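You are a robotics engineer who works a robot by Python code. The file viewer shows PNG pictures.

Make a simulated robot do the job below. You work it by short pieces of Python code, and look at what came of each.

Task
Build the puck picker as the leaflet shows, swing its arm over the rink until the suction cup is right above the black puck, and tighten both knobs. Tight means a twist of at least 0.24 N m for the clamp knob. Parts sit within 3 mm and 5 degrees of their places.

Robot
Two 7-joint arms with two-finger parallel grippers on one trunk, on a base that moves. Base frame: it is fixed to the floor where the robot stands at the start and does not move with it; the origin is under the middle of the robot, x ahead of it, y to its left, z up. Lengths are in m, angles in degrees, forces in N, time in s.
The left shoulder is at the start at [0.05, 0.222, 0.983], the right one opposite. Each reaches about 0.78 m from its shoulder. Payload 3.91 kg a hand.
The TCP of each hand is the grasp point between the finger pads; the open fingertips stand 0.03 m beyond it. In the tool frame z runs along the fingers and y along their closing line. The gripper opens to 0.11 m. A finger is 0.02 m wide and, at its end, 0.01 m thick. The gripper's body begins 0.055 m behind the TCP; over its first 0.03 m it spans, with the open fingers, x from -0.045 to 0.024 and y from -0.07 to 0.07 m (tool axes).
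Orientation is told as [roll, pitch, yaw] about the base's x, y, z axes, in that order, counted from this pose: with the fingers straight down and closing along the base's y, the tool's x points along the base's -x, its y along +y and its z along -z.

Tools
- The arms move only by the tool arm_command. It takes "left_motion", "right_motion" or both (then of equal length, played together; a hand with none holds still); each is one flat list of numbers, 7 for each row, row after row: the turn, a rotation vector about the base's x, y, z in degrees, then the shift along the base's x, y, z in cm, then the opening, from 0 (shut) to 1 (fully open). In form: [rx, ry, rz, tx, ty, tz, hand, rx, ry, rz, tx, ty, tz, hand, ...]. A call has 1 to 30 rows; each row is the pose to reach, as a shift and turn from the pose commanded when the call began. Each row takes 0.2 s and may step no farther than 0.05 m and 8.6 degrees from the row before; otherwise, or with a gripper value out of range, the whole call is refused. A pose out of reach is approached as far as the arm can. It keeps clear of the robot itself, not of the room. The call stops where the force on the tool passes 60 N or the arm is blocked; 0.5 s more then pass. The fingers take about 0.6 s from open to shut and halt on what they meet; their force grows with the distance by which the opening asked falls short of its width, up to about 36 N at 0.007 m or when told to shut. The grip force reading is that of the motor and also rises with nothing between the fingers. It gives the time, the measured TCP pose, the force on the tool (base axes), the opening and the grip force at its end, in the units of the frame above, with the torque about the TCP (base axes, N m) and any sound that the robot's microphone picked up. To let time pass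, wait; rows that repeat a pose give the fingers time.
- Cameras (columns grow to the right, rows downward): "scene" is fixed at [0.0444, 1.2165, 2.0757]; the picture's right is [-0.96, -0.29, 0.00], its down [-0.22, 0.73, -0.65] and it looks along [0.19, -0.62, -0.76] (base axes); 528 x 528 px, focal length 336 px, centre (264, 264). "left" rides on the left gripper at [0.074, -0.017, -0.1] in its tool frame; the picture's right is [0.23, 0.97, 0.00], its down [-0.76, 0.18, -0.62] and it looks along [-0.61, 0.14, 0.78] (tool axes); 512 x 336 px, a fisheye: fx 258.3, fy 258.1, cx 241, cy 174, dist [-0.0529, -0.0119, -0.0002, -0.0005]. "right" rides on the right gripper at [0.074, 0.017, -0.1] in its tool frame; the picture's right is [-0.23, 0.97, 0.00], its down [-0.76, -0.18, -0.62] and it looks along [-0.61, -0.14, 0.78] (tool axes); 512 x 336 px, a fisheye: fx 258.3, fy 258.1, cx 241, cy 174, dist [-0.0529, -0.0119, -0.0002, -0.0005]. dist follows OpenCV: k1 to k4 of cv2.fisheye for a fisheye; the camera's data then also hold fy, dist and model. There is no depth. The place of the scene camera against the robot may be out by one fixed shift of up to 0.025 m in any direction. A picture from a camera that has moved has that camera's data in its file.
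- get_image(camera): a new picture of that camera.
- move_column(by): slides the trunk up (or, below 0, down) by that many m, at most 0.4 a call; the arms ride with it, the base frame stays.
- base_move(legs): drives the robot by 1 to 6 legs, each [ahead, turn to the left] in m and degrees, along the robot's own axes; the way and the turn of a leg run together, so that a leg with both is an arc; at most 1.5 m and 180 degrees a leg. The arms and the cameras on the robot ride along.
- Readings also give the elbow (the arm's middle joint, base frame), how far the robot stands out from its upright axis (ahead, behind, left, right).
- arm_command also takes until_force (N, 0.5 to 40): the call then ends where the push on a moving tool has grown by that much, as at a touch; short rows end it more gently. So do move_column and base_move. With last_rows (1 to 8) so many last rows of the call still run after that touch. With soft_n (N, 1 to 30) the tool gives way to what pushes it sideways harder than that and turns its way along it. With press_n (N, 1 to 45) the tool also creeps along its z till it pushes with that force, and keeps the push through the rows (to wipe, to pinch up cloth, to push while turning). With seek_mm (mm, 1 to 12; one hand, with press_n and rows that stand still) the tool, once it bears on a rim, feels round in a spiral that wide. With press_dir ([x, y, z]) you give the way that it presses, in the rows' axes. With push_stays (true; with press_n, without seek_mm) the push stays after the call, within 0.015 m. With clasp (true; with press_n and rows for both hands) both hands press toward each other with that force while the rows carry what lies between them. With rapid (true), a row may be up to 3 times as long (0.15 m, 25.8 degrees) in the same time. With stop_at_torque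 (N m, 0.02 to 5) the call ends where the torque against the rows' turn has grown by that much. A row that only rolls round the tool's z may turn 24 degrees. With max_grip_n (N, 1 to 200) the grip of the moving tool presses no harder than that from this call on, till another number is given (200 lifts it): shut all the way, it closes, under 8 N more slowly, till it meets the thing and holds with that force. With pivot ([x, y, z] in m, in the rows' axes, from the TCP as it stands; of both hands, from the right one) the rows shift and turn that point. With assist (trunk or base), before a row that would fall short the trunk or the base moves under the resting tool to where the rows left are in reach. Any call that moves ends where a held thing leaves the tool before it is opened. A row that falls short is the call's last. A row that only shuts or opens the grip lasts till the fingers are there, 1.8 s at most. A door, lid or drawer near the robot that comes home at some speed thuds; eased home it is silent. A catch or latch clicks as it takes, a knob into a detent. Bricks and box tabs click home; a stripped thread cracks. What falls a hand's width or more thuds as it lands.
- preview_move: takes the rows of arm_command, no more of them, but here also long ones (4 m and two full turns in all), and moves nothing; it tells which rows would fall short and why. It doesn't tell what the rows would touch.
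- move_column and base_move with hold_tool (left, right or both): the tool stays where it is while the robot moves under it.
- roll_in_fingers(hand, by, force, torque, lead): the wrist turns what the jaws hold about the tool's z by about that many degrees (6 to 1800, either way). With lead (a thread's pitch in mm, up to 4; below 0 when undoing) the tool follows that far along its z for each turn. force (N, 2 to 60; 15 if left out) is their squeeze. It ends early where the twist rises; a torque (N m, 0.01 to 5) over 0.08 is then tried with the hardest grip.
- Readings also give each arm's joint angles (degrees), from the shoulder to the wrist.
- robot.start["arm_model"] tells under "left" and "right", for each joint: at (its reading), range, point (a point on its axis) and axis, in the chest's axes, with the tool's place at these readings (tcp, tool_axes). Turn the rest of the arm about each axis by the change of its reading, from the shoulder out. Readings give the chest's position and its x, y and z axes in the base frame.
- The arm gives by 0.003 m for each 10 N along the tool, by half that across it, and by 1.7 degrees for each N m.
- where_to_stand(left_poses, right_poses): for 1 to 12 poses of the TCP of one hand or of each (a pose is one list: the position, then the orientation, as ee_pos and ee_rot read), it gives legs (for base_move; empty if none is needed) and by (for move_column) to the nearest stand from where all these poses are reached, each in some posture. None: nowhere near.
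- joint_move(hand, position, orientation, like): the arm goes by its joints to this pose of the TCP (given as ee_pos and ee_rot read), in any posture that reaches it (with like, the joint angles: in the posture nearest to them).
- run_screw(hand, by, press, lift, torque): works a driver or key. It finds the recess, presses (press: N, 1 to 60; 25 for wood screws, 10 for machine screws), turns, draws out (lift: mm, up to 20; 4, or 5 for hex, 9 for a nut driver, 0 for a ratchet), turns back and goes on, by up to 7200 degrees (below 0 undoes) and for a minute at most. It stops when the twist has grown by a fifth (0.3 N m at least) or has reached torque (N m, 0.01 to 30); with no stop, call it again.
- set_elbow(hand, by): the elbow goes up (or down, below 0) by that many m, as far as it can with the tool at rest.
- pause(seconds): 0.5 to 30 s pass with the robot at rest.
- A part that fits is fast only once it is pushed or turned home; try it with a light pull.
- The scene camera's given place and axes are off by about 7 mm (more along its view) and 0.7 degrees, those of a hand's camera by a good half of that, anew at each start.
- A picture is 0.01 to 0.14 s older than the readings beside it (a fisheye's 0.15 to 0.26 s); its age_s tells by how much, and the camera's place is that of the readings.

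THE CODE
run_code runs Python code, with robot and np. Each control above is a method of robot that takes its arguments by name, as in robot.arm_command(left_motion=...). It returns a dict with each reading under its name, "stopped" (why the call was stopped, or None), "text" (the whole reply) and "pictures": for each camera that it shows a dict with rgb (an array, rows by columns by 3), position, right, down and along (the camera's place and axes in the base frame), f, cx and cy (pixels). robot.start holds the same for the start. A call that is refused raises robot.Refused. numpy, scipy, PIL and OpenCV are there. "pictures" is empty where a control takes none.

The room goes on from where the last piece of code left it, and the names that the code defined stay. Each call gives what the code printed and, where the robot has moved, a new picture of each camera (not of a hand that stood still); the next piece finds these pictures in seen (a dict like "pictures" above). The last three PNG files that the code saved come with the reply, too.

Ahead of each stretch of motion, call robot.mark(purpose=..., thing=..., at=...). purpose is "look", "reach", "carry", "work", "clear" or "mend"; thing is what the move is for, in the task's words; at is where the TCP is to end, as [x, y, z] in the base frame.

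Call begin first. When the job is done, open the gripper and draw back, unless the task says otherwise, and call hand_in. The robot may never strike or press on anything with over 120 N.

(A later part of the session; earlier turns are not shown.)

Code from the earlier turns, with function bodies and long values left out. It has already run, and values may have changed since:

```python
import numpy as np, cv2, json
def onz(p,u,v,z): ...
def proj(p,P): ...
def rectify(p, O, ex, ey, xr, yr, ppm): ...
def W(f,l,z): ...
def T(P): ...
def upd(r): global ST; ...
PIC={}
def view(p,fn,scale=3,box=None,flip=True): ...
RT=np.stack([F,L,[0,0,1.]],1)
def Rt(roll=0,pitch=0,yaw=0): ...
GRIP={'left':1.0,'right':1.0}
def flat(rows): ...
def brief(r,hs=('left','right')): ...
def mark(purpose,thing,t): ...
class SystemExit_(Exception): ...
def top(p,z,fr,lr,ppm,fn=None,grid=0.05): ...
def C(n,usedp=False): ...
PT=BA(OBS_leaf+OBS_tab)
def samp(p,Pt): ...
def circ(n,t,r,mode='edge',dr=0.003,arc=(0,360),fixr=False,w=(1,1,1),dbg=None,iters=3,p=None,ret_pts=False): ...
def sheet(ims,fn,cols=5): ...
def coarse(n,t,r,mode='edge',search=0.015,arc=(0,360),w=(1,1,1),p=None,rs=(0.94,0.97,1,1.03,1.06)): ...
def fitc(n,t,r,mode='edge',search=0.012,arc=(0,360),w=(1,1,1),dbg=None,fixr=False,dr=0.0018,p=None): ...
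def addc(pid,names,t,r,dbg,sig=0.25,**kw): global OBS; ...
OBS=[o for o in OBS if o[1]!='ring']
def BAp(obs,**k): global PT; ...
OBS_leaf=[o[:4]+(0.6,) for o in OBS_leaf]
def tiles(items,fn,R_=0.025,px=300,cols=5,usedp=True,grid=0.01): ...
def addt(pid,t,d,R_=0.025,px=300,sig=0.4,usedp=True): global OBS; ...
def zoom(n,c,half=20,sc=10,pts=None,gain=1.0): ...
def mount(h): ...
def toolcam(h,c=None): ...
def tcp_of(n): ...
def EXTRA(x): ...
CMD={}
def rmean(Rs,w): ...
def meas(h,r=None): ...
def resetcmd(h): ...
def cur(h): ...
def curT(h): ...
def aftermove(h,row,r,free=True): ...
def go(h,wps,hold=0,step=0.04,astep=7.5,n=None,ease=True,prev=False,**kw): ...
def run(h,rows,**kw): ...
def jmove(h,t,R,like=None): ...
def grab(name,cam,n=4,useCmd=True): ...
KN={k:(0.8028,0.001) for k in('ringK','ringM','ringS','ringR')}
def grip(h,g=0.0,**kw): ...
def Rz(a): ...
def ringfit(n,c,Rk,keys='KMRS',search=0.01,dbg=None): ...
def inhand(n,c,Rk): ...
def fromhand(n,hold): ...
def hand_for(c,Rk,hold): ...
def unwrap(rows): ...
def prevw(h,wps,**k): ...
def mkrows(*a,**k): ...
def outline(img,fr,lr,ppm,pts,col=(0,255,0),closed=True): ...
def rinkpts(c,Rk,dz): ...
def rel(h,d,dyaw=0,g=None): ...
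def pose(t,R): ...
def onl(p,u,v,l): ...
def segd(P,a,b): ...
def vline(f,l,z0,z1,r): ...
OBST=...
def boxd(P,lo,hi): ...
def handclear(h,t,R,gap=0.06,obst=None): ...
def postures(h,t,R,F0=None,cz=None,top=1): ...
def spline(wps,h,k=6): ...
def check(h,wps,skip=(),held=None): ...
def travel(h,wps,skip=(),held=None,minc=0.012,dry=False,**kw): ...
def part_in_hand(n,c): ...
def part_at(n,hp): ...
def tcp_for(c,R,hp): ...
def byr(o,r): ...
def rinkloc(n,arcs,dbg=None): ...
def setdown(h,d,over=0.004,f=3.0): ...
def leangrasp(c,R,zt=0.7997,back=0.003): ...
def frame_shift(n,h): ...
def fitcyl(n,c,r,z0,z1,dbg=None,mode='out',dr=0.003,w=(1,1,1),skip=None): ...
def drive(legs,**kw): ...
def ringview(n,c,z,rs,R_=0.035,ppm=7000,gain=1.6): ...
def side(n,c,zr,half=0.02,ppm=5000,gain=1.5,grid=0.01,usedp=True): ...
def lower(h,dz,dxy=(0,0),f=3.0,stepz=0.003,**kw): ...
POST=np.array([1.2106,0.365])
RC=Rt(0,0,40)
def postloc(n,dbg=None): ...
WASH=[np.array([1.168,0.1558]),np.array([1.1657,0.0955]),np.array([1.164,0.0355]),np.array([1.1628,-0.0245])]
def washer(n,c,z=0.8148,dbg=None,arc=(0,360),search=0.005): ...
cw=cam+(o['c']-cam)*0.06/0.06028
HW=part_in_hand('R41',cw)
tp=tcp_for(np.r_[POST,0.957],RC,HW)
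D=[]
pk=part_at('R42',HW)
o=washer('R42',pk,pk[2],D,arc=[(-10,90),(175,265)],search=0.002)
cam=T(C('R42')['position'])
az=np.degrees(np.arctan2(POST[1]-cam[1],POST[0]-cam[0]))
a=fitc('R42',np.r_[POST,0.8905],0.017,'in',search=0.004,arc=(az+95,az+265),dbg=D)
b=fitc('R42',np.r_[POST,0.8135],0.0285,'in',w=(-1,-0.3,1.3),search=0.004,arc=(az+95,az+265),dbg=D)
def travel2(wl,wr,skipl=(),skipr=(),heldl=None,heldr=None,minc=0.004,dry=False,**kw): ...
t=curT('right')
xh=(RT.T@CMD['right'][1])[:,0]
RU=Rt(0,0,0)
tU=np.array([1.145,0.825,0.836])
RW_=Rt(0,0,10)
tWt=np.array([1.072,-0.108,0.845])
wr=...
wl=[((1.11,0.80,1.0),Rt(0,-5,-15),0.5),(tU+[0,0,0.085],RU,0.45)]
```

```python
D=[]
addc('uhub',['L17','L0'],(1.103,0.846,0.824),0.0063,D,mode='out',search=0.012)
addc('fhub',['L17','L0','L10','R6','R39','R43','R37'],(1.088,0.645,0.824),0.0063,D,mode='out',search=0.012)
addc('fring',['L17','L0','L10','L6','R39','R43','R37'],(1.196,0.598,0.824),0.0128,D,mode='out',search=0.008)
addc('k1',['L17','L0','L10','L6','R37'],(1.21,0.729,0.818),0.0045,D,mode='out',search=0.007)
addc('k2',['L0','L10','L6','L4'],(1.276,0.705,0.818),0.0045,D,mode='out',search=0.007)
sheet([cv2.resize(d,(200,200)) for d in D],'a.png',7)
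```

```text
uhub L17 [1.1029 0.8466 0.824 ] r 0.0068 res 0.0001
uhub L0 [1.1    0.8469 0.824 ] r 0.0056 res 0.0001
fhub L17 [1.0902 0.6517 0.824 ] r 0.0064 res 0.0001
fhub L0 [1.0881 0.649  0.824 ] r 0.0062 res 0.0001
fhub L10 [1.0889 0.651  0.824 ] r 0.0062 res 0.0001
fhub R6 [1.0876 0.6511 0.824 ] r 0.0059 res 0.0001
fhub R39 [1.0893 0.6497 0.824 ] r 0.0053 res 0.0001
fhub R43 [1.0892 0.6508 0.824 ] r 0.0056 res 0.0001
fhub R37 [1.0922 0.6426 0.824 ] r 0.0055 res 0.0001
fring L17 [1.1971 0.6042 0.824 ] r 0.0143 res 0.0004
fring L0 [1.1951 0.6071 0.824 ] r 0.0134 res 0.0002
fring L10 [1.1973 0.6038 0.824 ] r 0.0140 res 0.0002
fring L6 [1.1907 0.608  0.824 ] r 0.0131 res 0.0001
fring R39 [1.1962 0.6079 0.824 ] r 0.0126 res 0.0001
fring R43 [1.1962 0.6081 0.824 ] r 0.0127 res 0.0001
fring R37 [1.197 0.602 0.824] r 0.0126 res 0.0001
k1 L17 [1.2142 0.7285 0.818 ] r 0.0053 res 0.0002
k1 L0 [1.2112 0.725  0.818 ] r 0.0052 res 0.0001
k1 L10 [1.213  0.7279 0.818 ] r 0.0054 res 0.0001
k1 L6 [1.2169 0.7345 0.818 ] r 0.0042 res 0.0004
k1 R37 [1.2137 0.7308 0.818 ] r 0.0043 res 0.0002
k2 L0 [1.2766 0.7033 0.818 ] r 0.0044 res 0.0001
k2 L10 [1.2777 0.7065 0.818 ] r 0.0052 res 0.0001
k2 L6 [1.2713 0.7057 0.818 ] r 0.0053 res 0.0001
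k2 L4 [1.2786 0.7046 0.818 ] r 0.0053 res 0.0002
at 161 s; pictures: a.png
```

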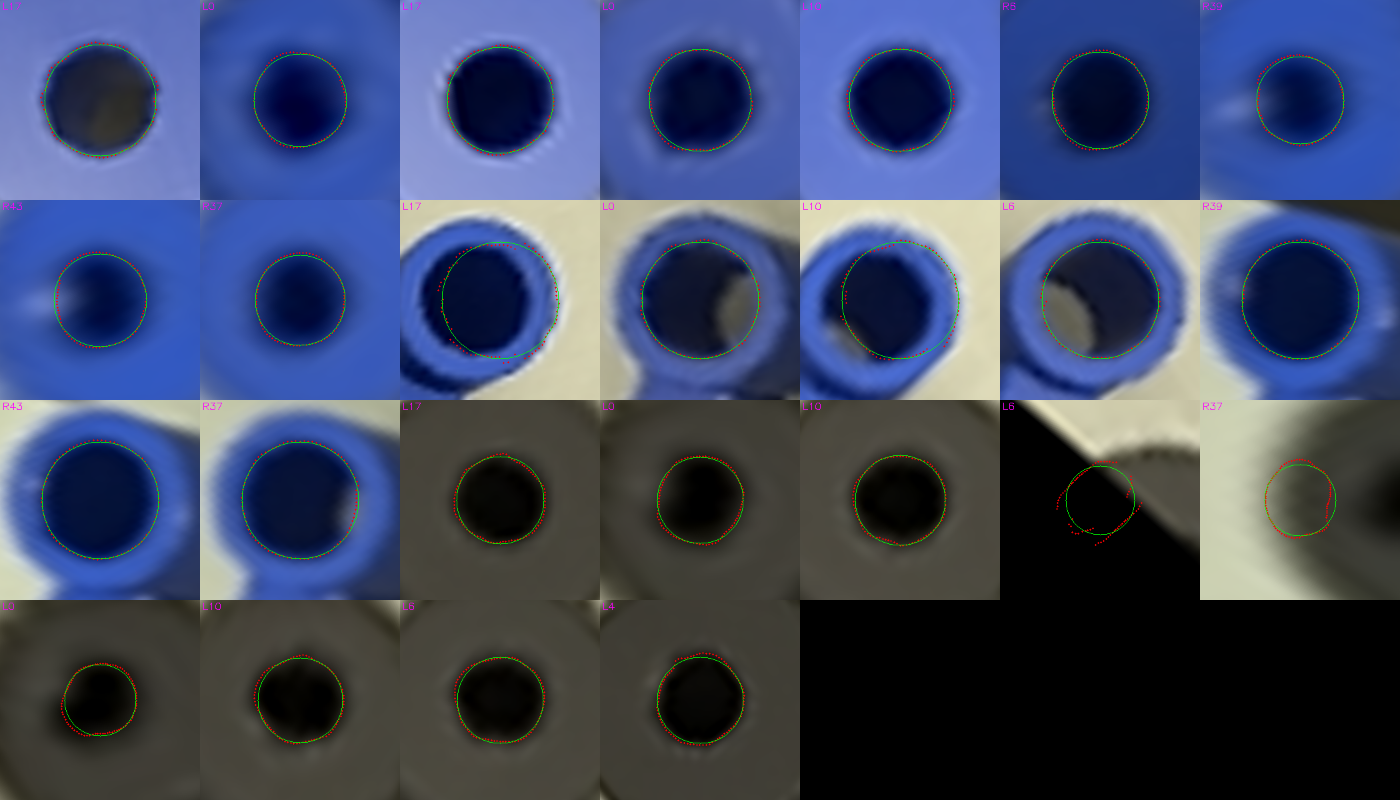

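```python
OBS=[o for o in OBS if not((o[1]=='fring' and o[0] in('L17','L10')) or (o[1]=='k1' and o[0] in('L6','R37')))]
def blob(n,t,r=0.006):
    p=C(n);ppm=5000;R_=0.014; g=top(p,t[2],(t[0]-R_,t[0]+R_),(t[1]-R_,t[1]+R_),ppm,grid=None).astype(float).sum(2)
    gs=cv2.GaussianBlur(g,(0,0),8)-cv2.GaussianBlur(g,(0,0),25); m=int(0.005*ppm); gs[:m]=gs[-m:]=-99;gs[:,:m]=gs[:,-m:]=-99
    i,j=np.unravel_index(gs.argmax(),gs.shape); c=np.array([t[0]+R_-i/ppm,t[1]+R_-j/ppm,t[2]]); return c,proj(p,RT@c)[0]
for n in('R37','R38','R39','R42','R43'):
    for k in('s1','s2'):
        c,uv=blob(n,PT[k]);print(n,k,(c-PT[k]).round(4)); OBS=[x for x in OBS if not(x[0]==n and x[1]==k)]+[(n,k,uv[0],uv[1],0.3)]
D=[]
addc('bush',['R37','R42','R35','R40'],PT['bush'],0.018,D,mode='in',search=0.01)
addc('fhub',['R42','R38'],(1.088,0.648,0.824),0.006,D,mode='out',search=0.012)
for i in range(1,4): addc('w%d'%i,['R40','R41','R35','R36'],np.r_[WASH[i],0.8155],0.0157,D,mode='in',w=(1,0.3,-1.3),search=0.006)
sheet([cv2.resize(d,(200,200)) for d in D],'a.png',7)
BAp(OBS+OBS_leaf,known=KN,psig=(np.radians(0.12),0.0009))
```

```text
R37 s1 [0.0004 0.0028 0.    ]
R37 s2 [ 0.001 -0.003  0.   ]
R38 s1 [0.001 0.001 0.   ]
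R38 s2 [ 0.0012 -0.0004  0.    ]
R39 s1 [0.0016 0.0012 0.    ]
R39 s2 [0.0008 0.0002 0.    ]
R42 s1 [0.0014 0.0012 0.    ]
R42 s2 [0.0012 0.0004 0.    ]
R43 s1 [0.0014 0.0004 0.    ]
R43 s2 [0.001  0.0006 0.    ]
bush R37 [1.3114 0.0653 0.8379] r 0.0175 res 0.0001
bush R42 [1.3152 0.0598 0.8379] r 0.0179 res 0.0002
bush R35 [1.3072 0.0558 0.8379] r 0.0173 res 0.0002
bush R40 [1.3143 0.0583 0.8379] r 0.0179 res 0.0002
fhub R42 [1.0899 0.6485 0.824 ] r 0.0055 res 0.0001
fhub R38 [1.0903 0.6473 0.824 ] r 0.0056 res 0.0001
w1 R40 [1.1659 0.096  0.8155] r 0.0156 res 0.0000
w1 R41 [1.1658 0.0959 0.8155] r 0.0158 res 0.0000
w1 R35 [1.1619 0.0941 0.8155] r 0.0156 res 0.0001
w1 R36 [1.1658 0.0961 0.8155] r 0.0158 res 0.0001
w2 R40 [1.165  0.0361 0.8155] r 0.0156 res 0.0001
w2 R41 [1.1648 0.0356 0.8155] r 0.0156 res 0.0001
w2 R35 [1.1601 0.0349 0.8155] r 0.0160 res 0.0002
w2 R36 [1.1644 0.0363 0.8155] r 0.0159 res 0.0002
w3 R40 [ 1.1637 -0.0236  0.8155] r 0.0157 res 0.0001
w3 R41 [ 1.1614 -0.0188  0.8155] r 0.0153 res 0.0002
w3 R35 [ 1.1585 -0.024   0.8155] r 0.0163 res 0.0002
w3 R36 [ 1.1621 -0.0222  0.8155] r 0.0171 res 0.0003
L rot [-0.06  0.5  -0.22] +- [0.09 0.08 0.07] pos mm [ 4.7  5.2 -2.2] +- [0.4 0.4 0.5]
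R rot [ 0.23  0.28 -0.25] +- [0.11 0.09 0.07] pos mm [ 0.  -2.6 -0.7] +- [0.4 0.4 0.5]
S rot [0. 0. 0.] +- [0.6 0.6 0.6] pos mm [0. 0. 0.] +- [15. 15. 15.]
L0 54 med err 0.10 [ 0.07 -0.03 -0.05] [ 0.  -0.1  0.4]
L1 58 med err 0.05 [-0.07  0.11  0.06] [-0.4  0.1 -1.3]
L10 3 med err 0.04 [ 0.01  0.05 -0.02] [-0.2 -0.1 -0.3]
L17 3 med err 0.04 [-0.01  0.1  -0.05] [-1.3 -0.3 -0.2]
L2 58 med err 0.06 [-0.11  0.18  0.01] [-0.9  1.1 -0.9]
L3 58 med err 0.08 [-0.12 -0.2   0.02] [ 2.  -1.9  3.6]
L4 79 med err 0.06 [-0.05  0.08  0.07] [-0.9  0.8 -0.5]
L5 102 med err 0.06 [-0.05  0.03 -0.03] [-0.  -0.5 -0. ]
L6 88 med err 0.10 [-0.13 -0.37 -0.02] [ 2.  -0.3  1.4]
R0 12 med err 0.11 [ 0.01  0.03 -0.06] [ 0.5 -0.8 -0.9]
R1 17 med err 0.12 [ 0.05 -0.04  0.03] [0.1 1.  0.8]
R2 10 med err 0.09 [0.05 0.07 0.03] [-0.3 -0.  -1.9]
R3 6 med err 0.07 [-0.06 -0.07  0.05] [ 0.6  0.  -0.8]
R35 4 med err 0.24 [ 0.   -0.15  0.19] [2.2 0.5 0.9]
R36 3 med err 0.06 [ 0.01  0.03 -0.02] [-0.5  0.1 -0.3]
R37 5 med err 0.28 [0.   0.01 0.09] [-1.1  0.4  4.8]
R38 3 med err 0.13 [0.05 0.03 0.01] [-0.3  0.   0.4]
R39 4 med err 0.17 [-0.04  0.01 -0.09] [-0.5  0.1 -0.6]
R40 4 med err 0.19 [ 0.11 -0.04 -0.14] [-0.3 -0.1 -0.8]
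R41 3 med err 1.06 [-0.11  0.08  0.17] [-0.4  0.5 -0.1]
R42 4 med err 0.11 [ 0.02  0.05 -0.07] [-0.5 -0.1 -0. ]
R43 4 med err 0.17 [-0.03  0.   -0.03] [-0.1  0.2 -1.2]
R5 1 med err 0.03 [-0.01 -0.02  0.02] [ 0.2 -0.1  0.1]
R6 1 med err 0.08 [-0.08 -0.   -0.02] [ 0.3 -0.7 -0.8]
b1 [1.148  0.2414 0.8182]
b2 [1.1521 0.4903 0.8187]
bush [1.3145 0.0574 0.8369]
c1 [1.2974 0.148  0.8184]
c2 [1.3008 0.3873 0.8202]
c3 [1.4668 0.1454 0.8197]
c4 [1.4705 0.3843 0.8201]
col [1.0906 0.1604 0.8486]
cw [ 1.0715 -0.1084  0.8294]
fhub [1.0887 0.6503 0.8232]
fring [1.1956 0.6075 0.8238]
k1 [1.213  0.727  0.8169]
k2 [1.2779 0.7053 0.8166]
pA [ 1.3205 -0.1257  0.8073]
pB [1.4937 0.0566 0.8102]
pK [ 1.458  -0.0965  0.7932]
ringK [1.413  0.3308 0.8021]
ringM [1.4118 0.2659 0.8022]
ringR [1.4104 0.2011 0.8025]
ringS [1.3489 0.2671 0.8023]
s1 [1.2326 0.2344 0.8115]
s2 [1.2371 0.4936 0.8119]
uhub [1.1014 0.8452 0.8261]
w0 [1.168  0.1563 0.8149]
w1 [1.1652 0.0959 0.8151]
w2 [1.1642 0.0356 0.8149]
w3 [ 1.1631 -0.0247  0.8134]
at 161 s; pictures: a.png
```

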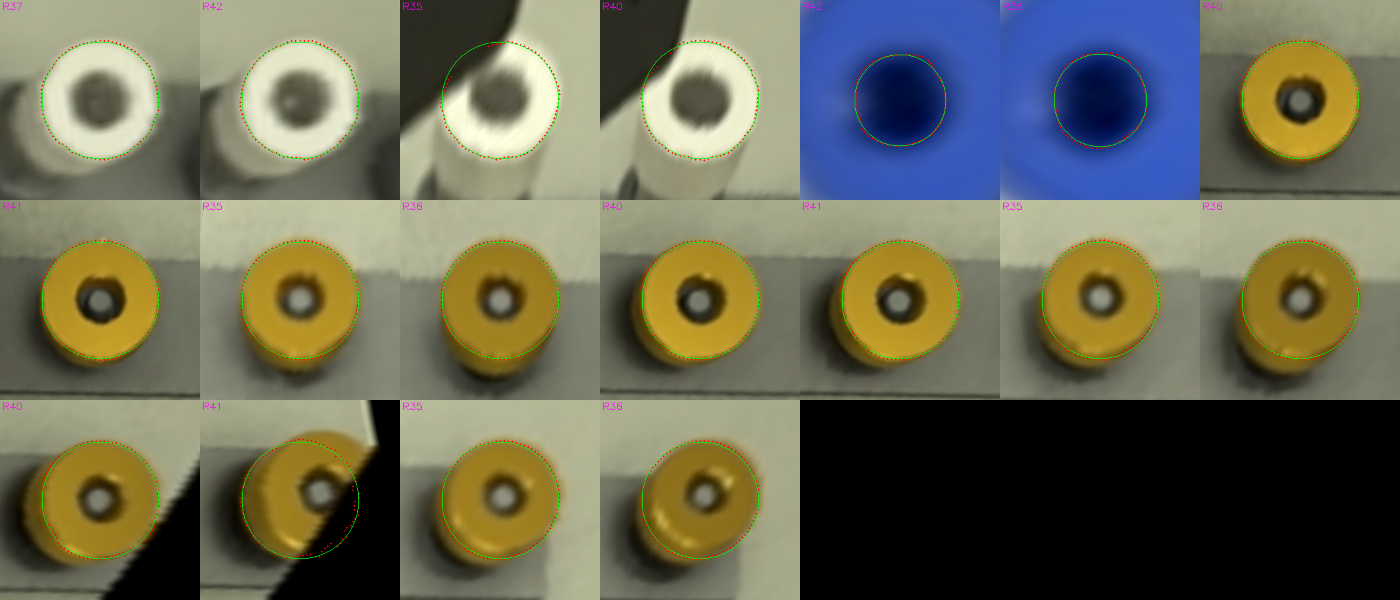

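```python
OBS=[o for o in OBS if not(o[1]=='w3' and o[0] in('R41','R36'))]
a=grab('L17b','left',3);b=grab('R44b','right',3);print(a['age_s'],b['age_s'])
upd(robot.pause(seconds=0.5))
grab('L18','left',5);grab('R45','right',4)
for n in('L17','L17b','L18'):
    print(n,PIC[n]['tcp'],[ (lambda o:(o['uv'].round(2)))(fitc(n,t,0.0063,'out',0.006)) for t in(PT['uhub'],PT['fhub'])])
for n in('R44','R44b','R45'):
    print(n,PIC[n]['tcp'],washer(n,WASH[2])['uv'],washer(n,WASH[1])['uv'])
```

```text
0.207 0.222
L17 [1.1449 0.8249 0.9216] [array([272.57,  49.92]), array([63.2 , 17.99])]
L17b [1.1449 0.8249 0.9216] [array([272.57,  49.92]), array([63.2 , 17.99])]
L18 [1.1448 0.8248 0.9217] [array([271.43,  49.17]), array([61.96, 18.16])]
  washer [1.1627 0.0356 0.8148] 0.01675
  washer [1.1635 0.0949 0.8148] 0.01693
R44 [ 1.0728 -0.1075  0.8941] [380.0236 189.3449] [419.1519 186.6769]
  washer [1.1626 0.0356 0.8148] 0.01683
  washer [1.1636 0.0951 0.8148] 0.01694
R44b [ 1.0728 -0.1075  0.8941] [380.0517 189.274 ] [419.2218 186.7338]
  washer [1.1632 0.0372 0.8148] 0.01675
  washer [1.1638 0.0965 0.8148] 0.01748
R45 [ 1.0726 -0.1076  0.8941] [381.1612 189.874 ] [420.0647 187.071 ]
at 162 s; pictures: scene
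```

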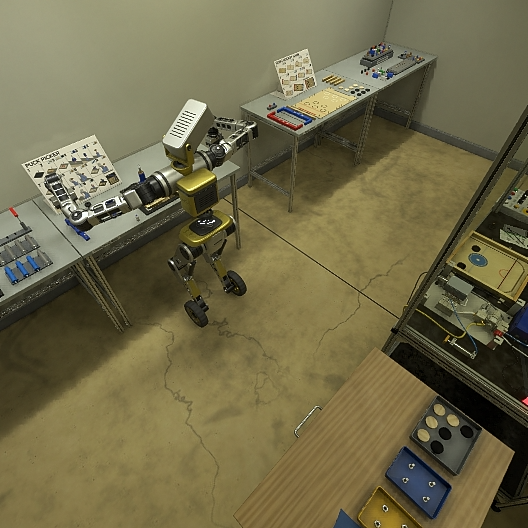

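```python
D=[]
h1=fitc('L18',(1.102,0.846,0.824),0.0064,'out',0.005,dbg=D);h1o=fitc('L18',h1['c'],0.018,'edge',0.001,arc=[(50,130),(230,300)],dbg=D)
h2=fitc('L18',(1.2195,0.850,0.824),0.018,'edge',0.004,arc=[(30,130),(160,200),(290,340)],dbg=D)
for o in(h1,h1o,h2): print(o['c'],o['r'])
v=h2['c']-h1['c'];print('L1',np.linalg.norm(v),np.degrees(np.arctan2(v[1],v[0])))
v=PT['fring']-PT['fhub'];print('L2',np.linalg.norm(v),np.degrees(np.arctan2(v[1],v[0])))
sheet(D,'a.png')
def plane(n,c,az,xr,zr,ppm=4000,gain=1.4):
    ex=np.array([np.cos(np.radians(az)),np.sin(np.radians(az)),0]); img=rectify(C(n),W(c[0],c[1],0),RT@ex,[0,0,-1],xr,(-zr[1],-zr[0]),ppm); img=(255*(img/255.)**(1/gain)).astype(np.uint8).copy()
    for z in np.arange(np.ceil(zr[0]*100),zr[1]*100)/100:
        cv2.putText(img,'%.2f'%z,(1,int((zr[1]-z)*ppm)+4),0,.35,(255,0,0),1)
        for x in np.arange(np.ceil(xr[0]*50),xr[1]*50)/50: cv2.drawMarker(img,(int((x-xr[0])*ppm),int((zr[1]-z)*ppm)),(255,0,0),0,12 if abs(x)<1e-6 else 4,1)
    return img
sheet([plane(n,h1['c'],2,(-0.11,0.16),(0.78,0.89)) for n in('R32','R33','L0')],'b.png',1)
```

```text
[1.1027 0.8455 0.824 ] 0.006730327555902687
[1.1027 0.8462 0.824 ] 0.01796342837609647
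[1.2202 0.8488 0.824 ] 0.01828678270897865
L1 0.11749073065405229 1.6072377172261545
L2 0.11517156337647577 -21.854177587751174
at 162 s; pictures: a.png, b.png
```

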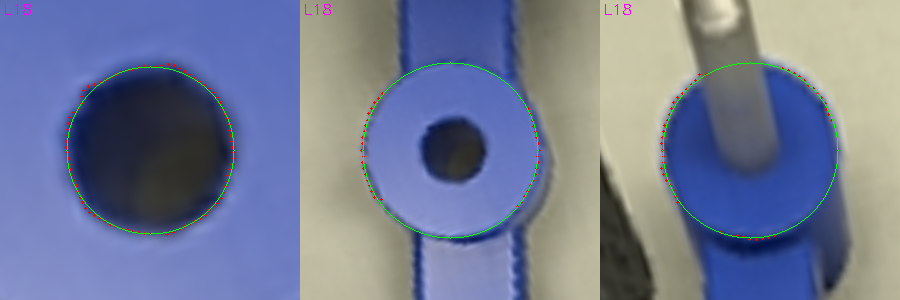

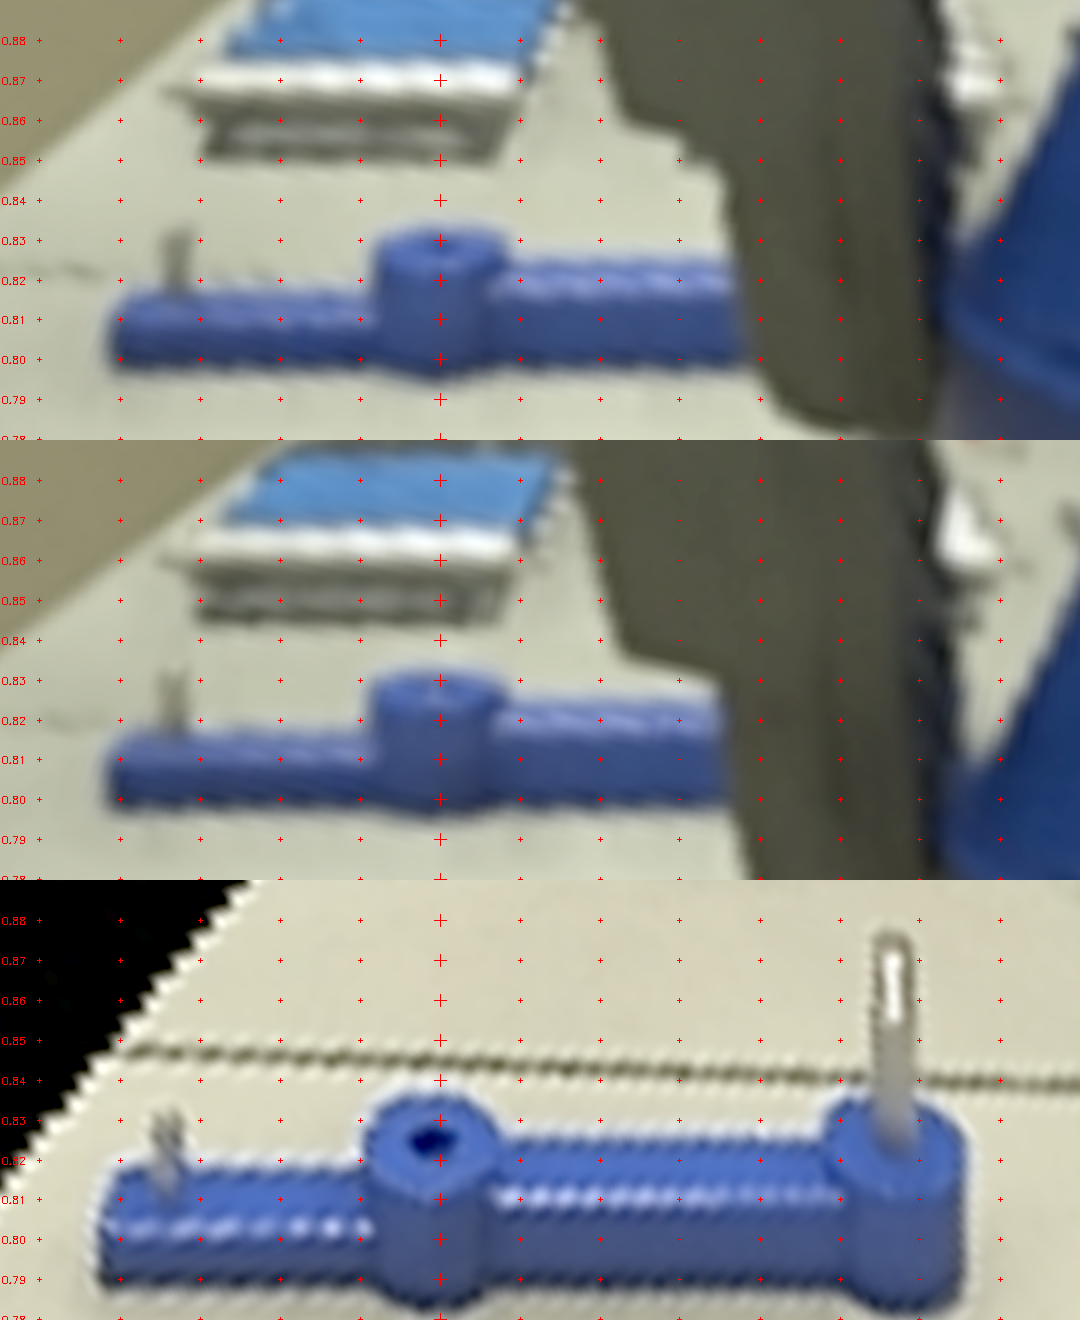

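```python
hub=T(onz(C('L18'),*h1['uv'],0.8262)); RU=Rt(0,0,1.6); tU=np.r_[hub[:2]+0.045*np.array([np.cos(np.radians(1.6)),np.sin(np.radians(1.6))]),0.8335]+frame_shift('L18','left');print(hub,tU)
go('left',[(tU+[0,0,0.04],RU,0.42),(tU,RU,0.36)],step=0.025)
grip('left',0,max_grip_n=200)
grab('L19','left',5)
D=[]
h1=fitc('L19',hub,0.0064,'out',0.004,dbg=D);h1o=fitc('L19',h1['c'],0.0178,'edge',0.001,arc=[(50,130),(230,300)],dbg=D)
for o in(h1,h1o): print(o['c'],o['r'])
sheet(D,'a.png');view(PIC['L19'],'b.png',3,(0,0,512,240),True)
```

```text
[1.1024 0.8452 0.8262] [1.1475 0.8466 0.8331]
left T [1.1478 0.8459 0.8333] rpy [0.1 0.  1.3] F [ 0.2 -1.1  0.7] M [ 0.02  0.01 -0.02] gap 0.0401 gf 0.0 q [49.3, 67.8, -48.4, 77.4, 75.3, -89.9, 6.0]
  > left joints allow a turn about the tool's z of: [180.0, -170.0]
  > stops so far: 1
   cmd [1.1476 0.8465 0.8331] [0.04 0.02 1.53]
left T [1.1477 0.846  0.8334] rpy [0.1 0.  1.3] F [ 0.5  0.5 -0.1] M [0.01 0.   0.06] gap 0.0233 gf 35.7 q [49.3, 67.8, -48.4, 77.4, 75.3, -89.9, 6.1]
  > left joints allow a turn about the tool's z of: [180.0, -170.0]
  > stops so far: 1
   cmd [1.1476 0.8464 0.8331] [0.07 0.02 1.49]
[1.1017 0.8451 0.8262] 0.006627867033252512
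[1.1018 0.8453 0.8262] 0.01831194371151382
at 165 s; pictures: scene, left, a.png, b.png
```

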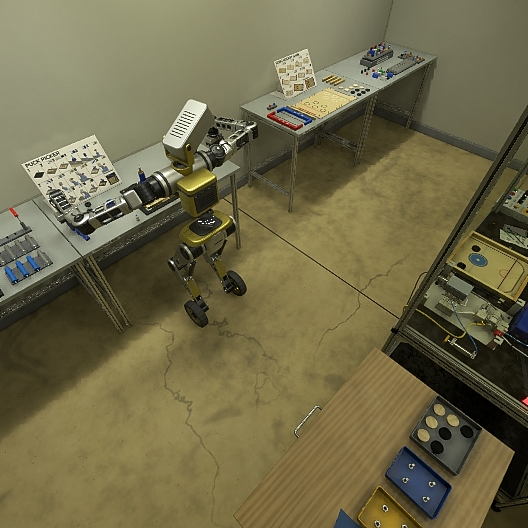

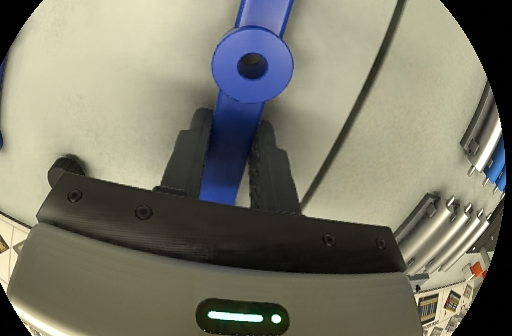

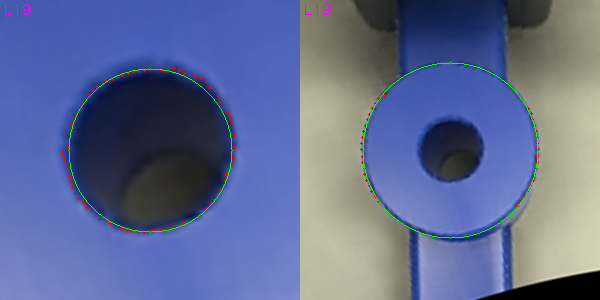

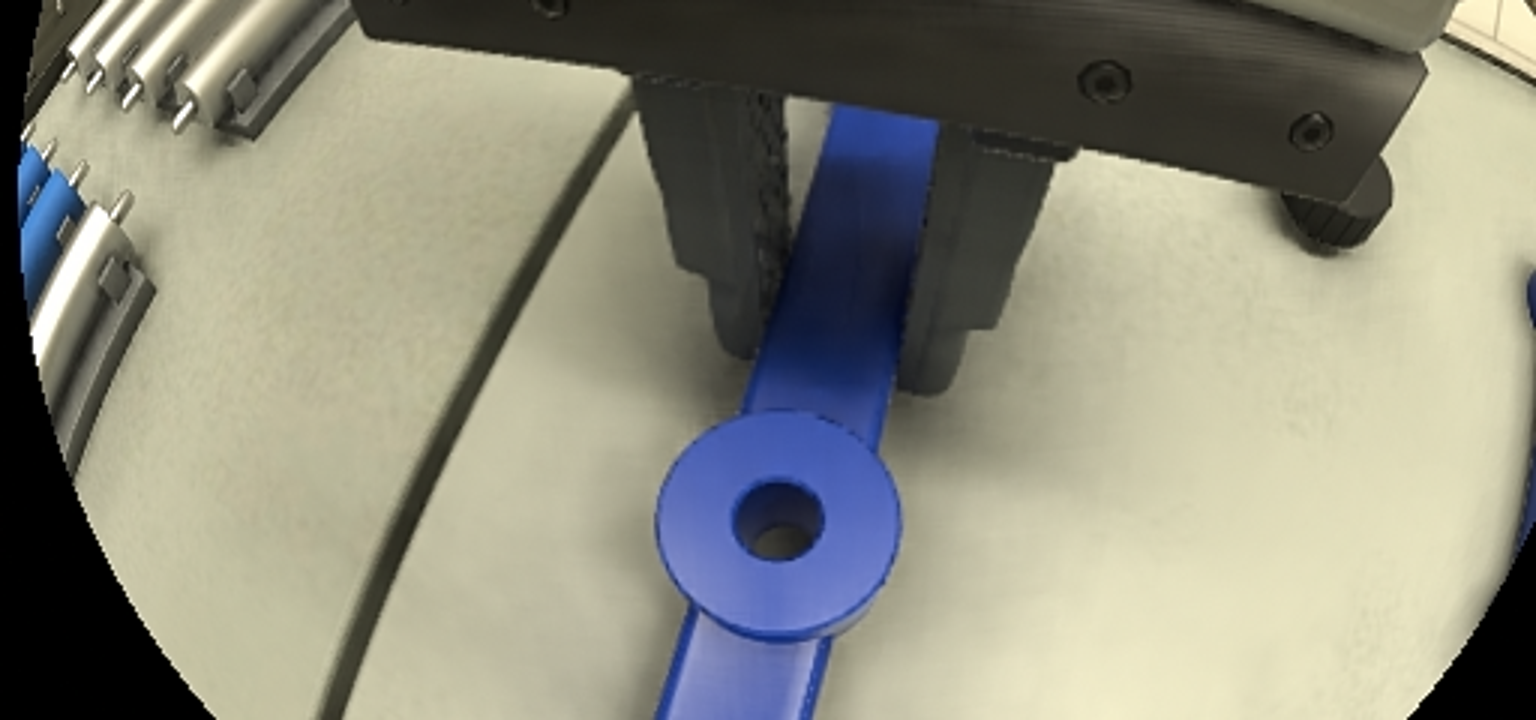

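```python
HU=part_in_hand('L19',T(onz(C('L19'),*h1['uv'],0.8268)));print(HU)   # top centre of the bore
def arm_angles(target,post=None,l1=0.115,l2=0.115):
    post=POST if post is None else post; d=np.array(target[:2])-post; D_=np.linalg.norm(d); a=np.degrees(np.arctan2(d[1],d[0]))+np.degrees(np.arccos((l1*l1+D_*D_-l2*l2)/(2*l1*D_)))
    e=post+l1*np.array([np.cos(np.radians(a)),np.sin(np.radians(a))]); v=np.array(target[:2])-e; return a,e,np.degrees(np.arctan2(v[1],v[0]))
POST=np.array([1.2108,0.3651]); BLACK=np.array([1.0333,0.3048])
a1,ELB,a2=arm_angles(BLACK);print(a1,ELB,a2)
RU2=Rt(0,0,a1); tp=tcp_for(np.r_[POST,0.951+0.027],RU2,HU); print(tp,postures('left',tp,RU2))
mark('carry','upper arm',tp-[0,0,0.053])
way=[(curT('left')+[0,0,0.09],None,0),((1.15,0.60,1.0),Rt(0,0,-65),0),(tp+[0,0,0.016],RU2,0),(tp,None,0)]
travel('left',way,skip=('post',),hold=2)
grab('L20','left',5)
view(PIC['L20'],'b.png',3,(0,0,512,240),True)
```

```text
[ 0.046  -0.0001  0.0063]
-125.829344567811 [1.1435 0.2719] 163.35647404322944
[1.1839 0.3277 0.9843] {'margin': 27, 'n': 21, 'q': [105, 4, -99, 69, 107, -88, -62], 'elbow': [1.04, 0.58, 1.18], 'fore': {'quill': 0.385, 'post': 0.192, 'cw': 0.505, 'bush': 0.393, 'stack': 0.239}}
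clearance {}
left T [1.1843 0.327  0.9839] rpy [  -0.2   -0.1 -125.8] F [-0.6 -0.4 -0.1] M [-0.    0.02  0.  ] gap 0.0234 gf 35.8 q [93.6, 3.9, -81.2, 69.2, 90.3, -99.7, -59.9]
  > left joints allow a turn about the tool's z of: [110.0, -230.0]
  > stops so far: 1
   cmd [1.1839 0.3276 0.9841] [  -0.04   -0.02 -125.81]
at 169 s; pictures: scene, left, b.png
```

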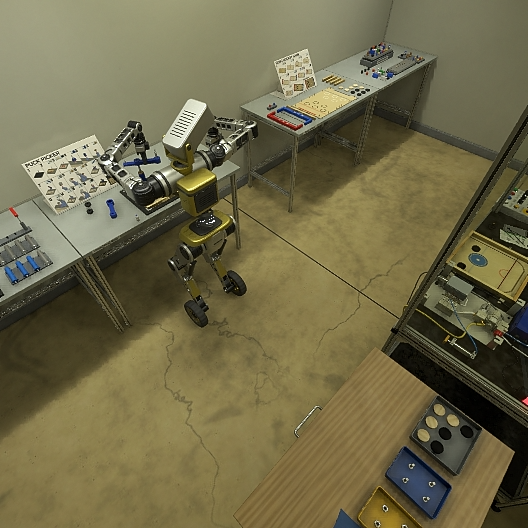

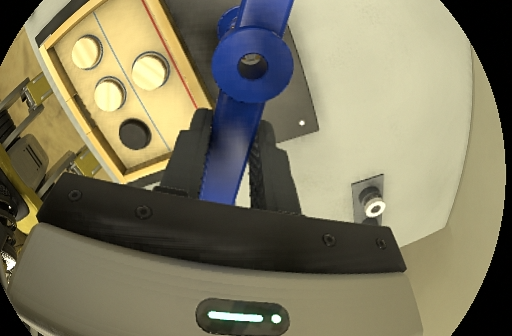

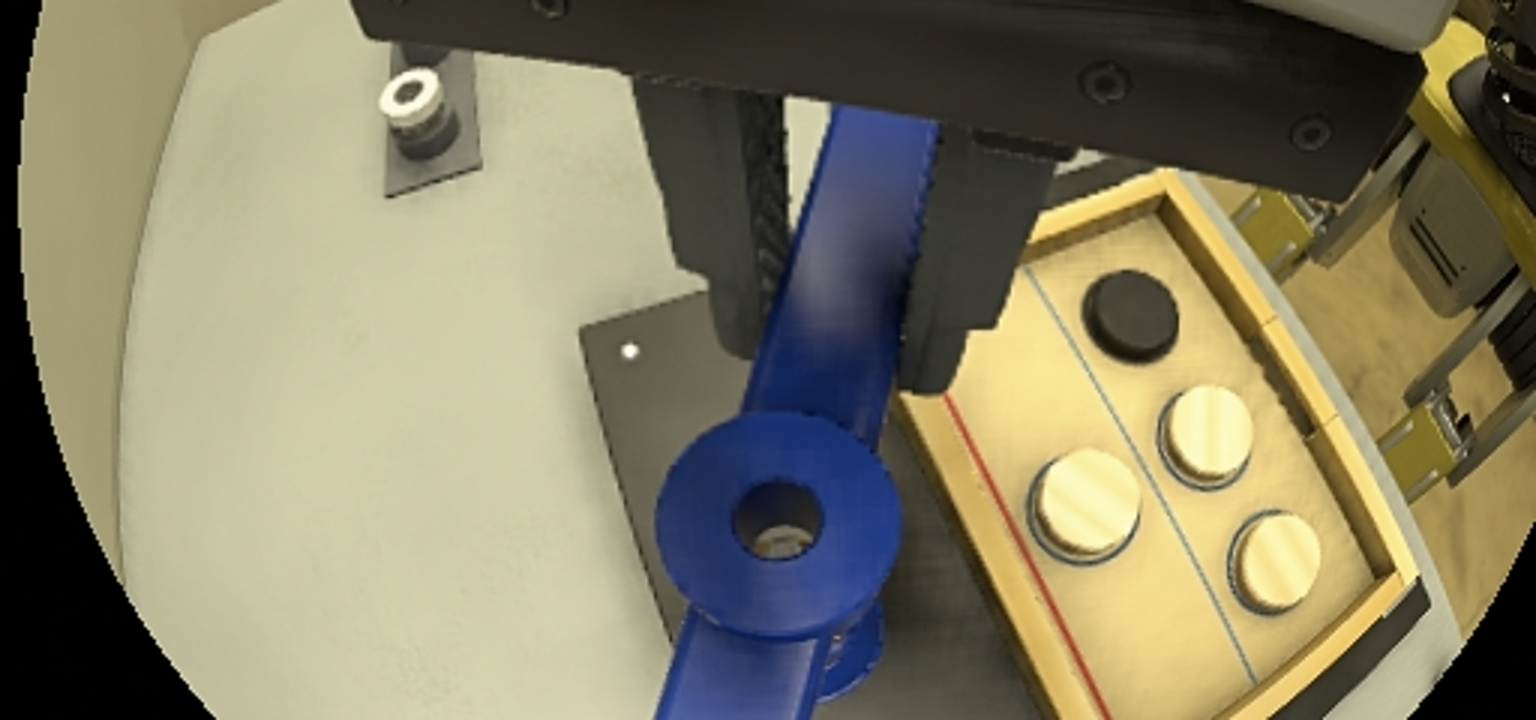

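```python
REF={'s1':PT['s1'].copy(),'s2':PT['s2'].copy(),'bush':PT['bush'].copy()}
SPOT={'K':np.array([1.0320,0.3036,0.8145]),'M':np.array([1.0332,0.3686,0.8145]),'R':np.array([1.0344,0.4336,0.8145]),'S':np.array([1.0962,0.3675,0.8145])}
D=[];SP=rinkloc('L20',{'S':(-80,110),'M':(-80,80),'R':(-100,60)},D)
print('s1',blob('L20',REF['s1'])[0]-REF['s1'])
b=fitc('L20',np.r_[POST,0.818],0.0285,'in',w=(-1,-0.3,1.3),search=0.003,arc=(85,175),fixr=True,dbg=D);print(b['c'])
pk=part_at('L20',HU);print(pk);o=fitc('L20',pk,0.0064,'out',0.002,dbg=D);print(o['c'])
sheet(D,'a.png')
sheet([ringview('L20',POST,z,[0.004,0.0058],R_=0.012,ppm=20000,gain=1.3) for z in(0.944,0.929)]+[ringview('L20',pk,0.951,[0.0062],R_=0.012,ppm=20000,gain=1.3)],'b.png')
```

```text
S [-0.     -0.0003  0.    ] r 0.0224 by r [-0.0009 -0.0005 -0.002 ]
  M [ 0.0001 -0.      0.    ] r 0.0223 by r [-0.002  -0.0003 -0.0031]
  R [ 0.0006 -0.0007  0.    ] r 0.0220 by r [-0.0047  0.0005 -0.008 ]
  shift [-0.0006 -0.0003 -0.0013 -0.1366]
s1 [ 0.     -0.0004  0.    ]
[1.2098 0.3649 0.818 ]
[1.2108 0.3645 0.9772]
[1.2108 0.3645 0.9772]
at 169 s; pictures: a.png, b.png
```

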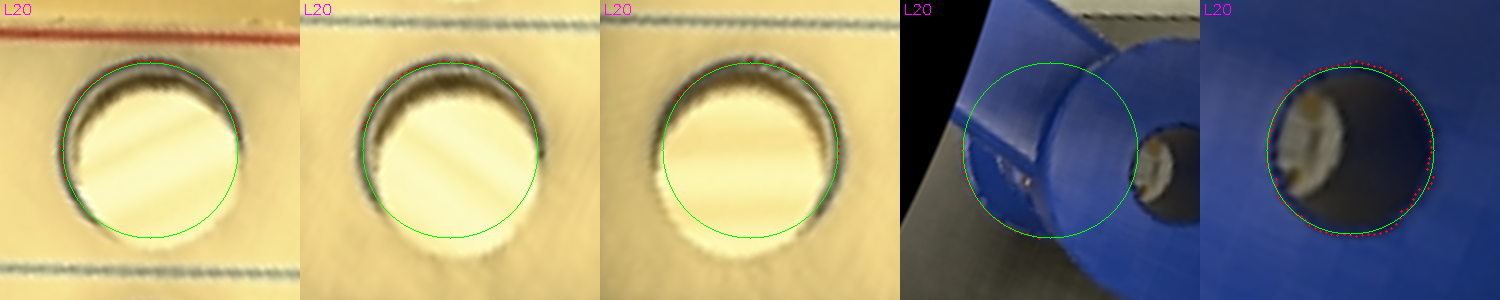

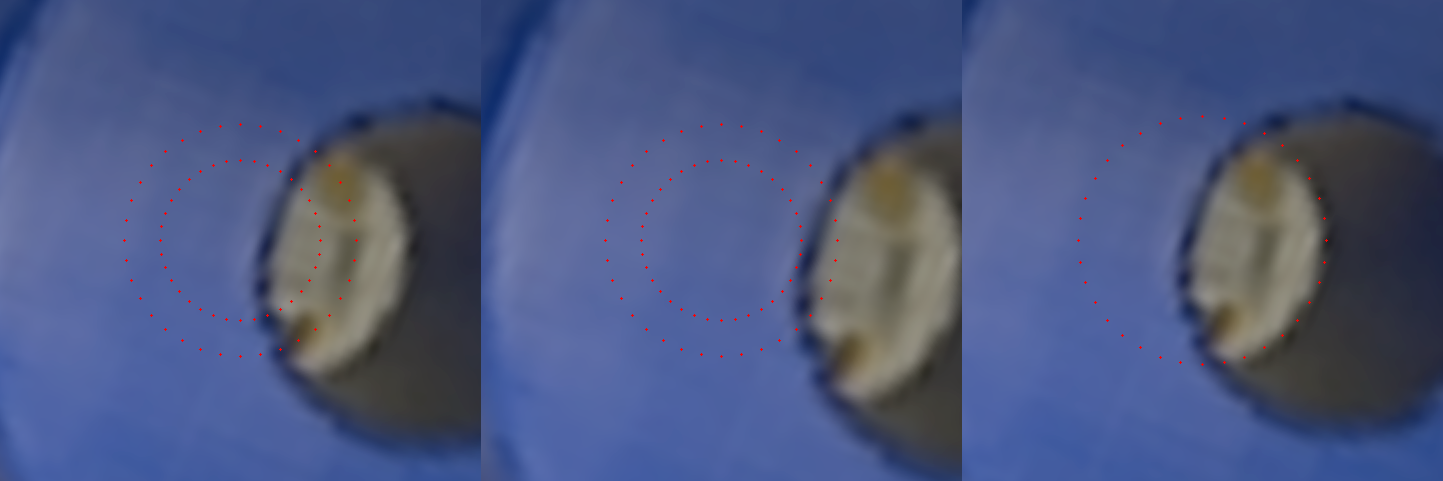

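```python
lower('left',0.057,(-0.0003,0.0),f=6,stepz=0.004)
grab('L21','left',4);print(part_at('L21',HU))
```

```text
STOPPED: stopped in row 15 (left hand): the force on the tool changed by as much as was asked; the commanded pose now lies on the row's line, as far along as the tool got
left T [1.1826 0.3266 0.931 ] rpy [   0.1    0.3 -125.7] F [-0.6  0.1 -0.1] M [ 0.02 -0.04 -0.01] gap 0.0234 gf 36.4 q [88.4, 4.7, -84.3, 71.1, 86.4, -94.8, -59.0]
  > left joints allow a turn about the tool's z of: [110.0, -230.0]
  > stops so far: 1
  > stopped in row 15 (left hand): the force on the tool changed by as much as was asked; the commanded pose now lies on the row's line, as far along as the tool got
   cmd [1.1834 0.3265 0.9308] [   0.12    0.28 -125.7 ]
[1.2103 0.3642 0.9246]
at 173 s; pictures: scene, left
```

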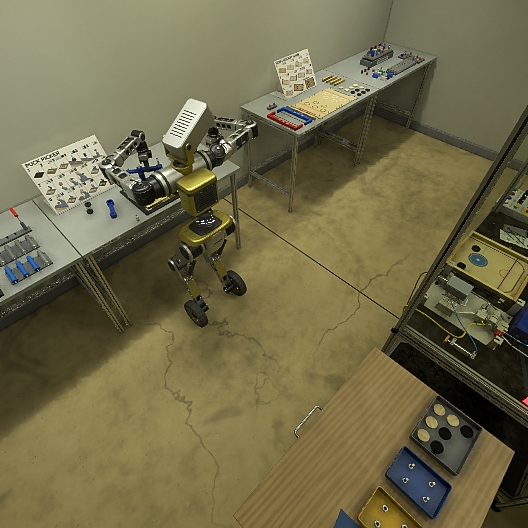

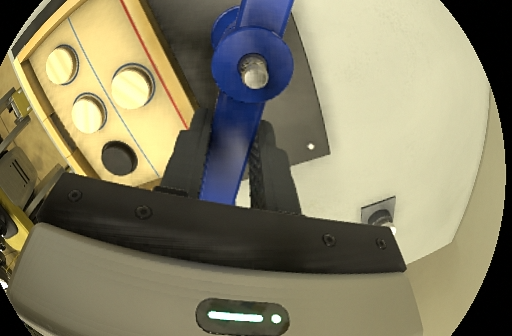

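```python
def hline(a,b,z,r): s=np.linspace(0,1,20)[:,None]; return np.c_[np.array(a[:2])*(1-s)+np.array(b[:2])*s,np.full(20,z),np.full(20,r)]
def u(a): return np.array([np.cos(np.radians(a)),np.sin(np.radians(a))])
TAIL=POST-0.066*u(a1)
OBST['post']=vline(*POST,0.81,0.944,0.005); OBST['uarm']=hline(POST-0.075*u(a1),ELB,0.908,0.013); OBST['epin']=vline(*ELB,0.92,0.971,0.005)
D=[];o=fitc('R45',(1.0715,-0.1084,0.8295),0.019,'edge',0.004,arc=(-90,110),dbg=D);print(o['c'],o['r']);o2=fitc('R45',o['c'],0.004,'out',0.002,dbg=D);print(o2['c'],o2['r']);sheet(D,'a.png')
mark('clear','upper arm',curT('left')+[0,0,0.09])
grip('left',0.36)
RFa=Rt(0,0,-21.9); tFa=np.r_[PT['fhub'][:2]+0.045*u(-21.9),0.8335]
tWt=np.r_[o2['c'][:2],0.8415]+frame_shift('R45','right')
wl=[(curT('left')+[0,0,0.09],None,0.36),((1.14,0.48,1.03),Rt(0,0,-75),0.4),(tFa+[-0.05,0,0.11],RFa,0.4)]
wr=[(tWt+[0,0,0.02],RW_,0.5),(tWt,RW_,0.46)]
mark('reach','counterweight',tWt)
travel2(wl,wr,skipl=('uarm',),skipr=('cw',))
grip('right',0)
grab('R46','right',4)
D=[];o=fitc('R46',(1.0715,-0.1084,0.8295),0.019,'edge',0.003,arc=[(-40,60),(140,240)],dbg=D);print(o['c'],o['r']);o2=fitc('R46',o['c'],0.004,'out',0.002,dbg=D);print(o2['c'],o2['r'])
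o3=fitc('R46',(1.0715,-0.1084,0.8005),0.019,'out',0.003,arc=(125,235),dbg=D,fixr=True);print(o3['c'],o3['r']);sheet(D,'b.png')
```

```text
[ 1.0713 -0.1083  0.8295] 0.019870335496765253
[ 1.0713 -0.1075  0.8295] 0.004960820889114903
left T [1.1828 0.3267 0.931 ] rpy [   0.    -0.2 -125.6] F [-0.4 -0.2 -0.5] M [ 0.   -0.02 -0.02] gap 0.0396 gf 0.1 q [88.3, 4.7, -84.1, 71.0, 86.7, -94.8, -59.3]
  > left joints allow a turn about the tool's z of: [110.0, -230.0]
  > stops so far: 1
   cmd [1.1834 0.3271 0.9307] [  -0.01   -0.02 -125.76]
clearance {'post': ('fing', 0.035, [1.18, 0.33, 0.94]), 'stack': ('fing', 0.032, [1.18, 0.33, 0.94]), 'epin': ('body', 0.029, [1.18, 0.33, 0.94])}
clearance {}
left T [1.0808 0.6344 0.945 ] rpy [  0.1  -0.1 -21.8] F [-0.6 -0.3 -0.4] M [ 0.01 -0.   -0.03] gap 0.0431 gf 0.1 q [90.0, 67.6, -84.6, 118.6, 92.6, -94.7, 29.8]
right T [ 1.0711 -0.1094  0.8413] rpy [-0.   0.1  9.9] F [ 0.5  0.8 -0.5] M [-0.02  0.04  0.01] gap 0.0505 gf 0.0 q [108.2, 83.3, -124.3, 98.9, 89.4, -73.8, 4.6]
  > left joints allow a turn about the tool's z of: [200.0, -140.0]
  > right joints allow a turn about the tool's z of: [160.0, -170.0]
  > stops so far: 1
right T [ 1.071  -0.1092  0.8413] rpy [-0.   0.1  9.9] F [ 0.5 -0.1  0.6] M [-0.05  0.02 -0.01] gap 0.0382 gf 36.0 q [108.2, 83.3, -124.3, 98.9, 89.5, -73.8, 4.6]
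  > right joints allow a turn about the tool's z of: [160.0, -170.0]
  > stops so far: 1
   cmd [ 1.0711 -0.108   0.8419] [-0.01  0.04 10.  ]
[ 1.0716 -0.1083  0.8295] 0.020120671022141053
[ 1.0715 -0.1081  0.8295] 0.004577570690870542
[ 1.0696 -0.1083  0.8005] 0.019
at 179 s; pictures: scene, right, left, a.png, b.png
```

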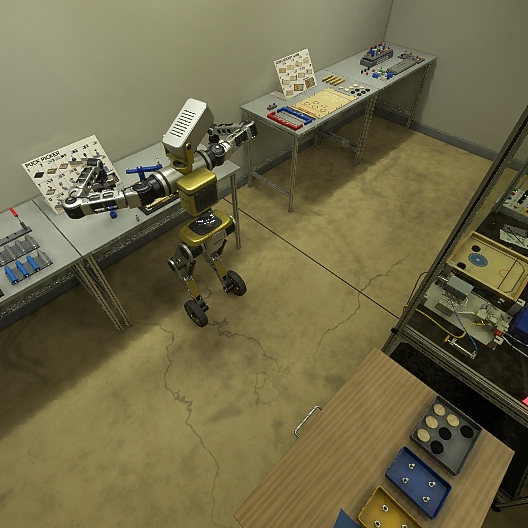

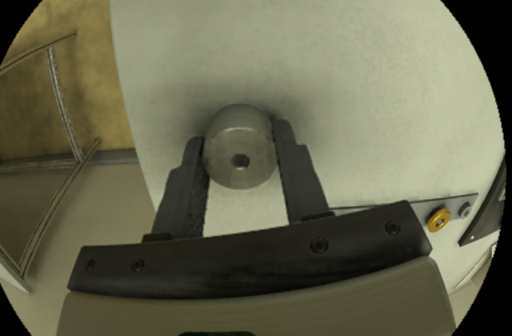

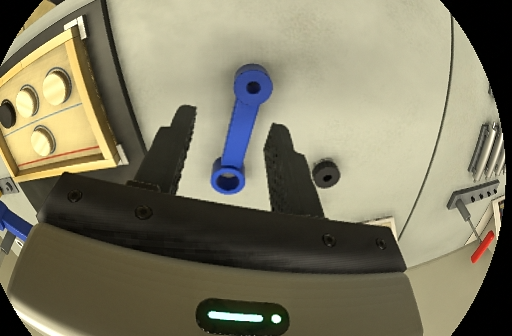

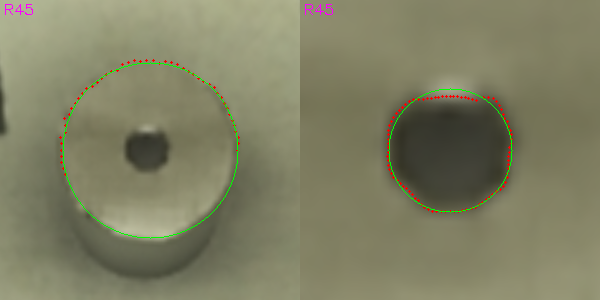

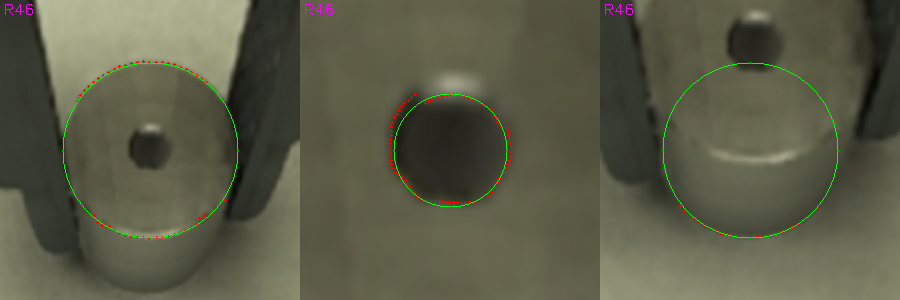

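```python
HP=part_in_hand('R46',(1.0706,-0.1083,0.800));print(HP)
OBST.pop('cw')
RCw=Rt(0,0,30); tp=tcp_for(np.r_[TAIL,0.992],RCw,HP)
mark('carry','counterweight',tp-[0,0,0.082])
travel('right',[(curT('right')+[0,0,0.09],None,0),((1.15,0.14,1.03),Rt(0,0,22),0)],held=(0.02,0.043))
drive([[0.05,0]])
travel('right',[((1.24,0.33,1.04),RCw,0),(tp,RCw,0)],held=(0.02,0.043),hold=2)
grab('R47','right',5)
view(PIC['R47'],'b.png',3,(0,0,512,260),True)
sheet([side('R47',TAIL,(0.86,1.0),0.03,6000),top(C('R47'),0.91,(1.11,1.29),(0.24,0.46),4000,grid=0.02)],'a.png');print(part_at('R47',HP),TAIL)
```

```text
[0.0008 0.     0.0415]
clearance {}
right T [1.1508 0.1386 1.029 ] rpy [-0.1  0.  22. ] F [ 0.5 -0.4 -3. ] M [0.01 0.02 0.  ] gap 0.0382 gf 35.6 q [118.4, 45.4, -107.3, 97.3, 109.8, -91.2, 26.7]
  > right joints allow a turn about the tool's z of: [160.0, -200.0]
  > stops so far: 1
   cmd [1.1501 0.1399 1.0299] [-0.01  0.01 22.  ]
left T [1.1303 0.6347 0.944 ] rpy [  0.1   0.  -21.7] F [ 0.5 -0.5  0.7] M [ 0.01 -0.02  0.  ] gap 0.0431 gf 0.0 q [90.2, 67.6, -84.5, 118.6, 92.8, -94.9, 29.7]
right T [1.202  0.1387 1.0288] rpy [-0.1  0.1 22. ] F [-0.1  0.9 -3.3] M [ 0.   -0.02 -0.03] gap 0.0382 gf 35.6 q [118.4, 45.4, -107.3, 97.3, 109.7, -91.3, 26.7]
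  > stops so far: 1
chest [0.7512 0.3584 1.1053] [0.8321, -0.0214, -26.9]
clearance {'post': ('held', 0.046, [1.24, 0.36, 1.04])}
right T [1.2492 0.4189 1.0327] rpy [ 0.1  0.2 29.8] F [-0.4  0.6 -4.1] M [-0.03  0.03 -0.01] gap 0.0382 gf 35.7 q [110.2, -7.1, -101.0, 51.3, 114.1, -92.5, 26.8]
  > right joints allow a turn about the tool's z of: [150.0, -200.0]
  > stops so far: 1
   cmd [1.2498 0.4195 1.0333] [ 0.05  0.09 29.9 ]
[1.2488 0.4195 0.9916] [1.2494 0.4186]
at 185 s; pictures: scene, right, left, b.png, a.png
```

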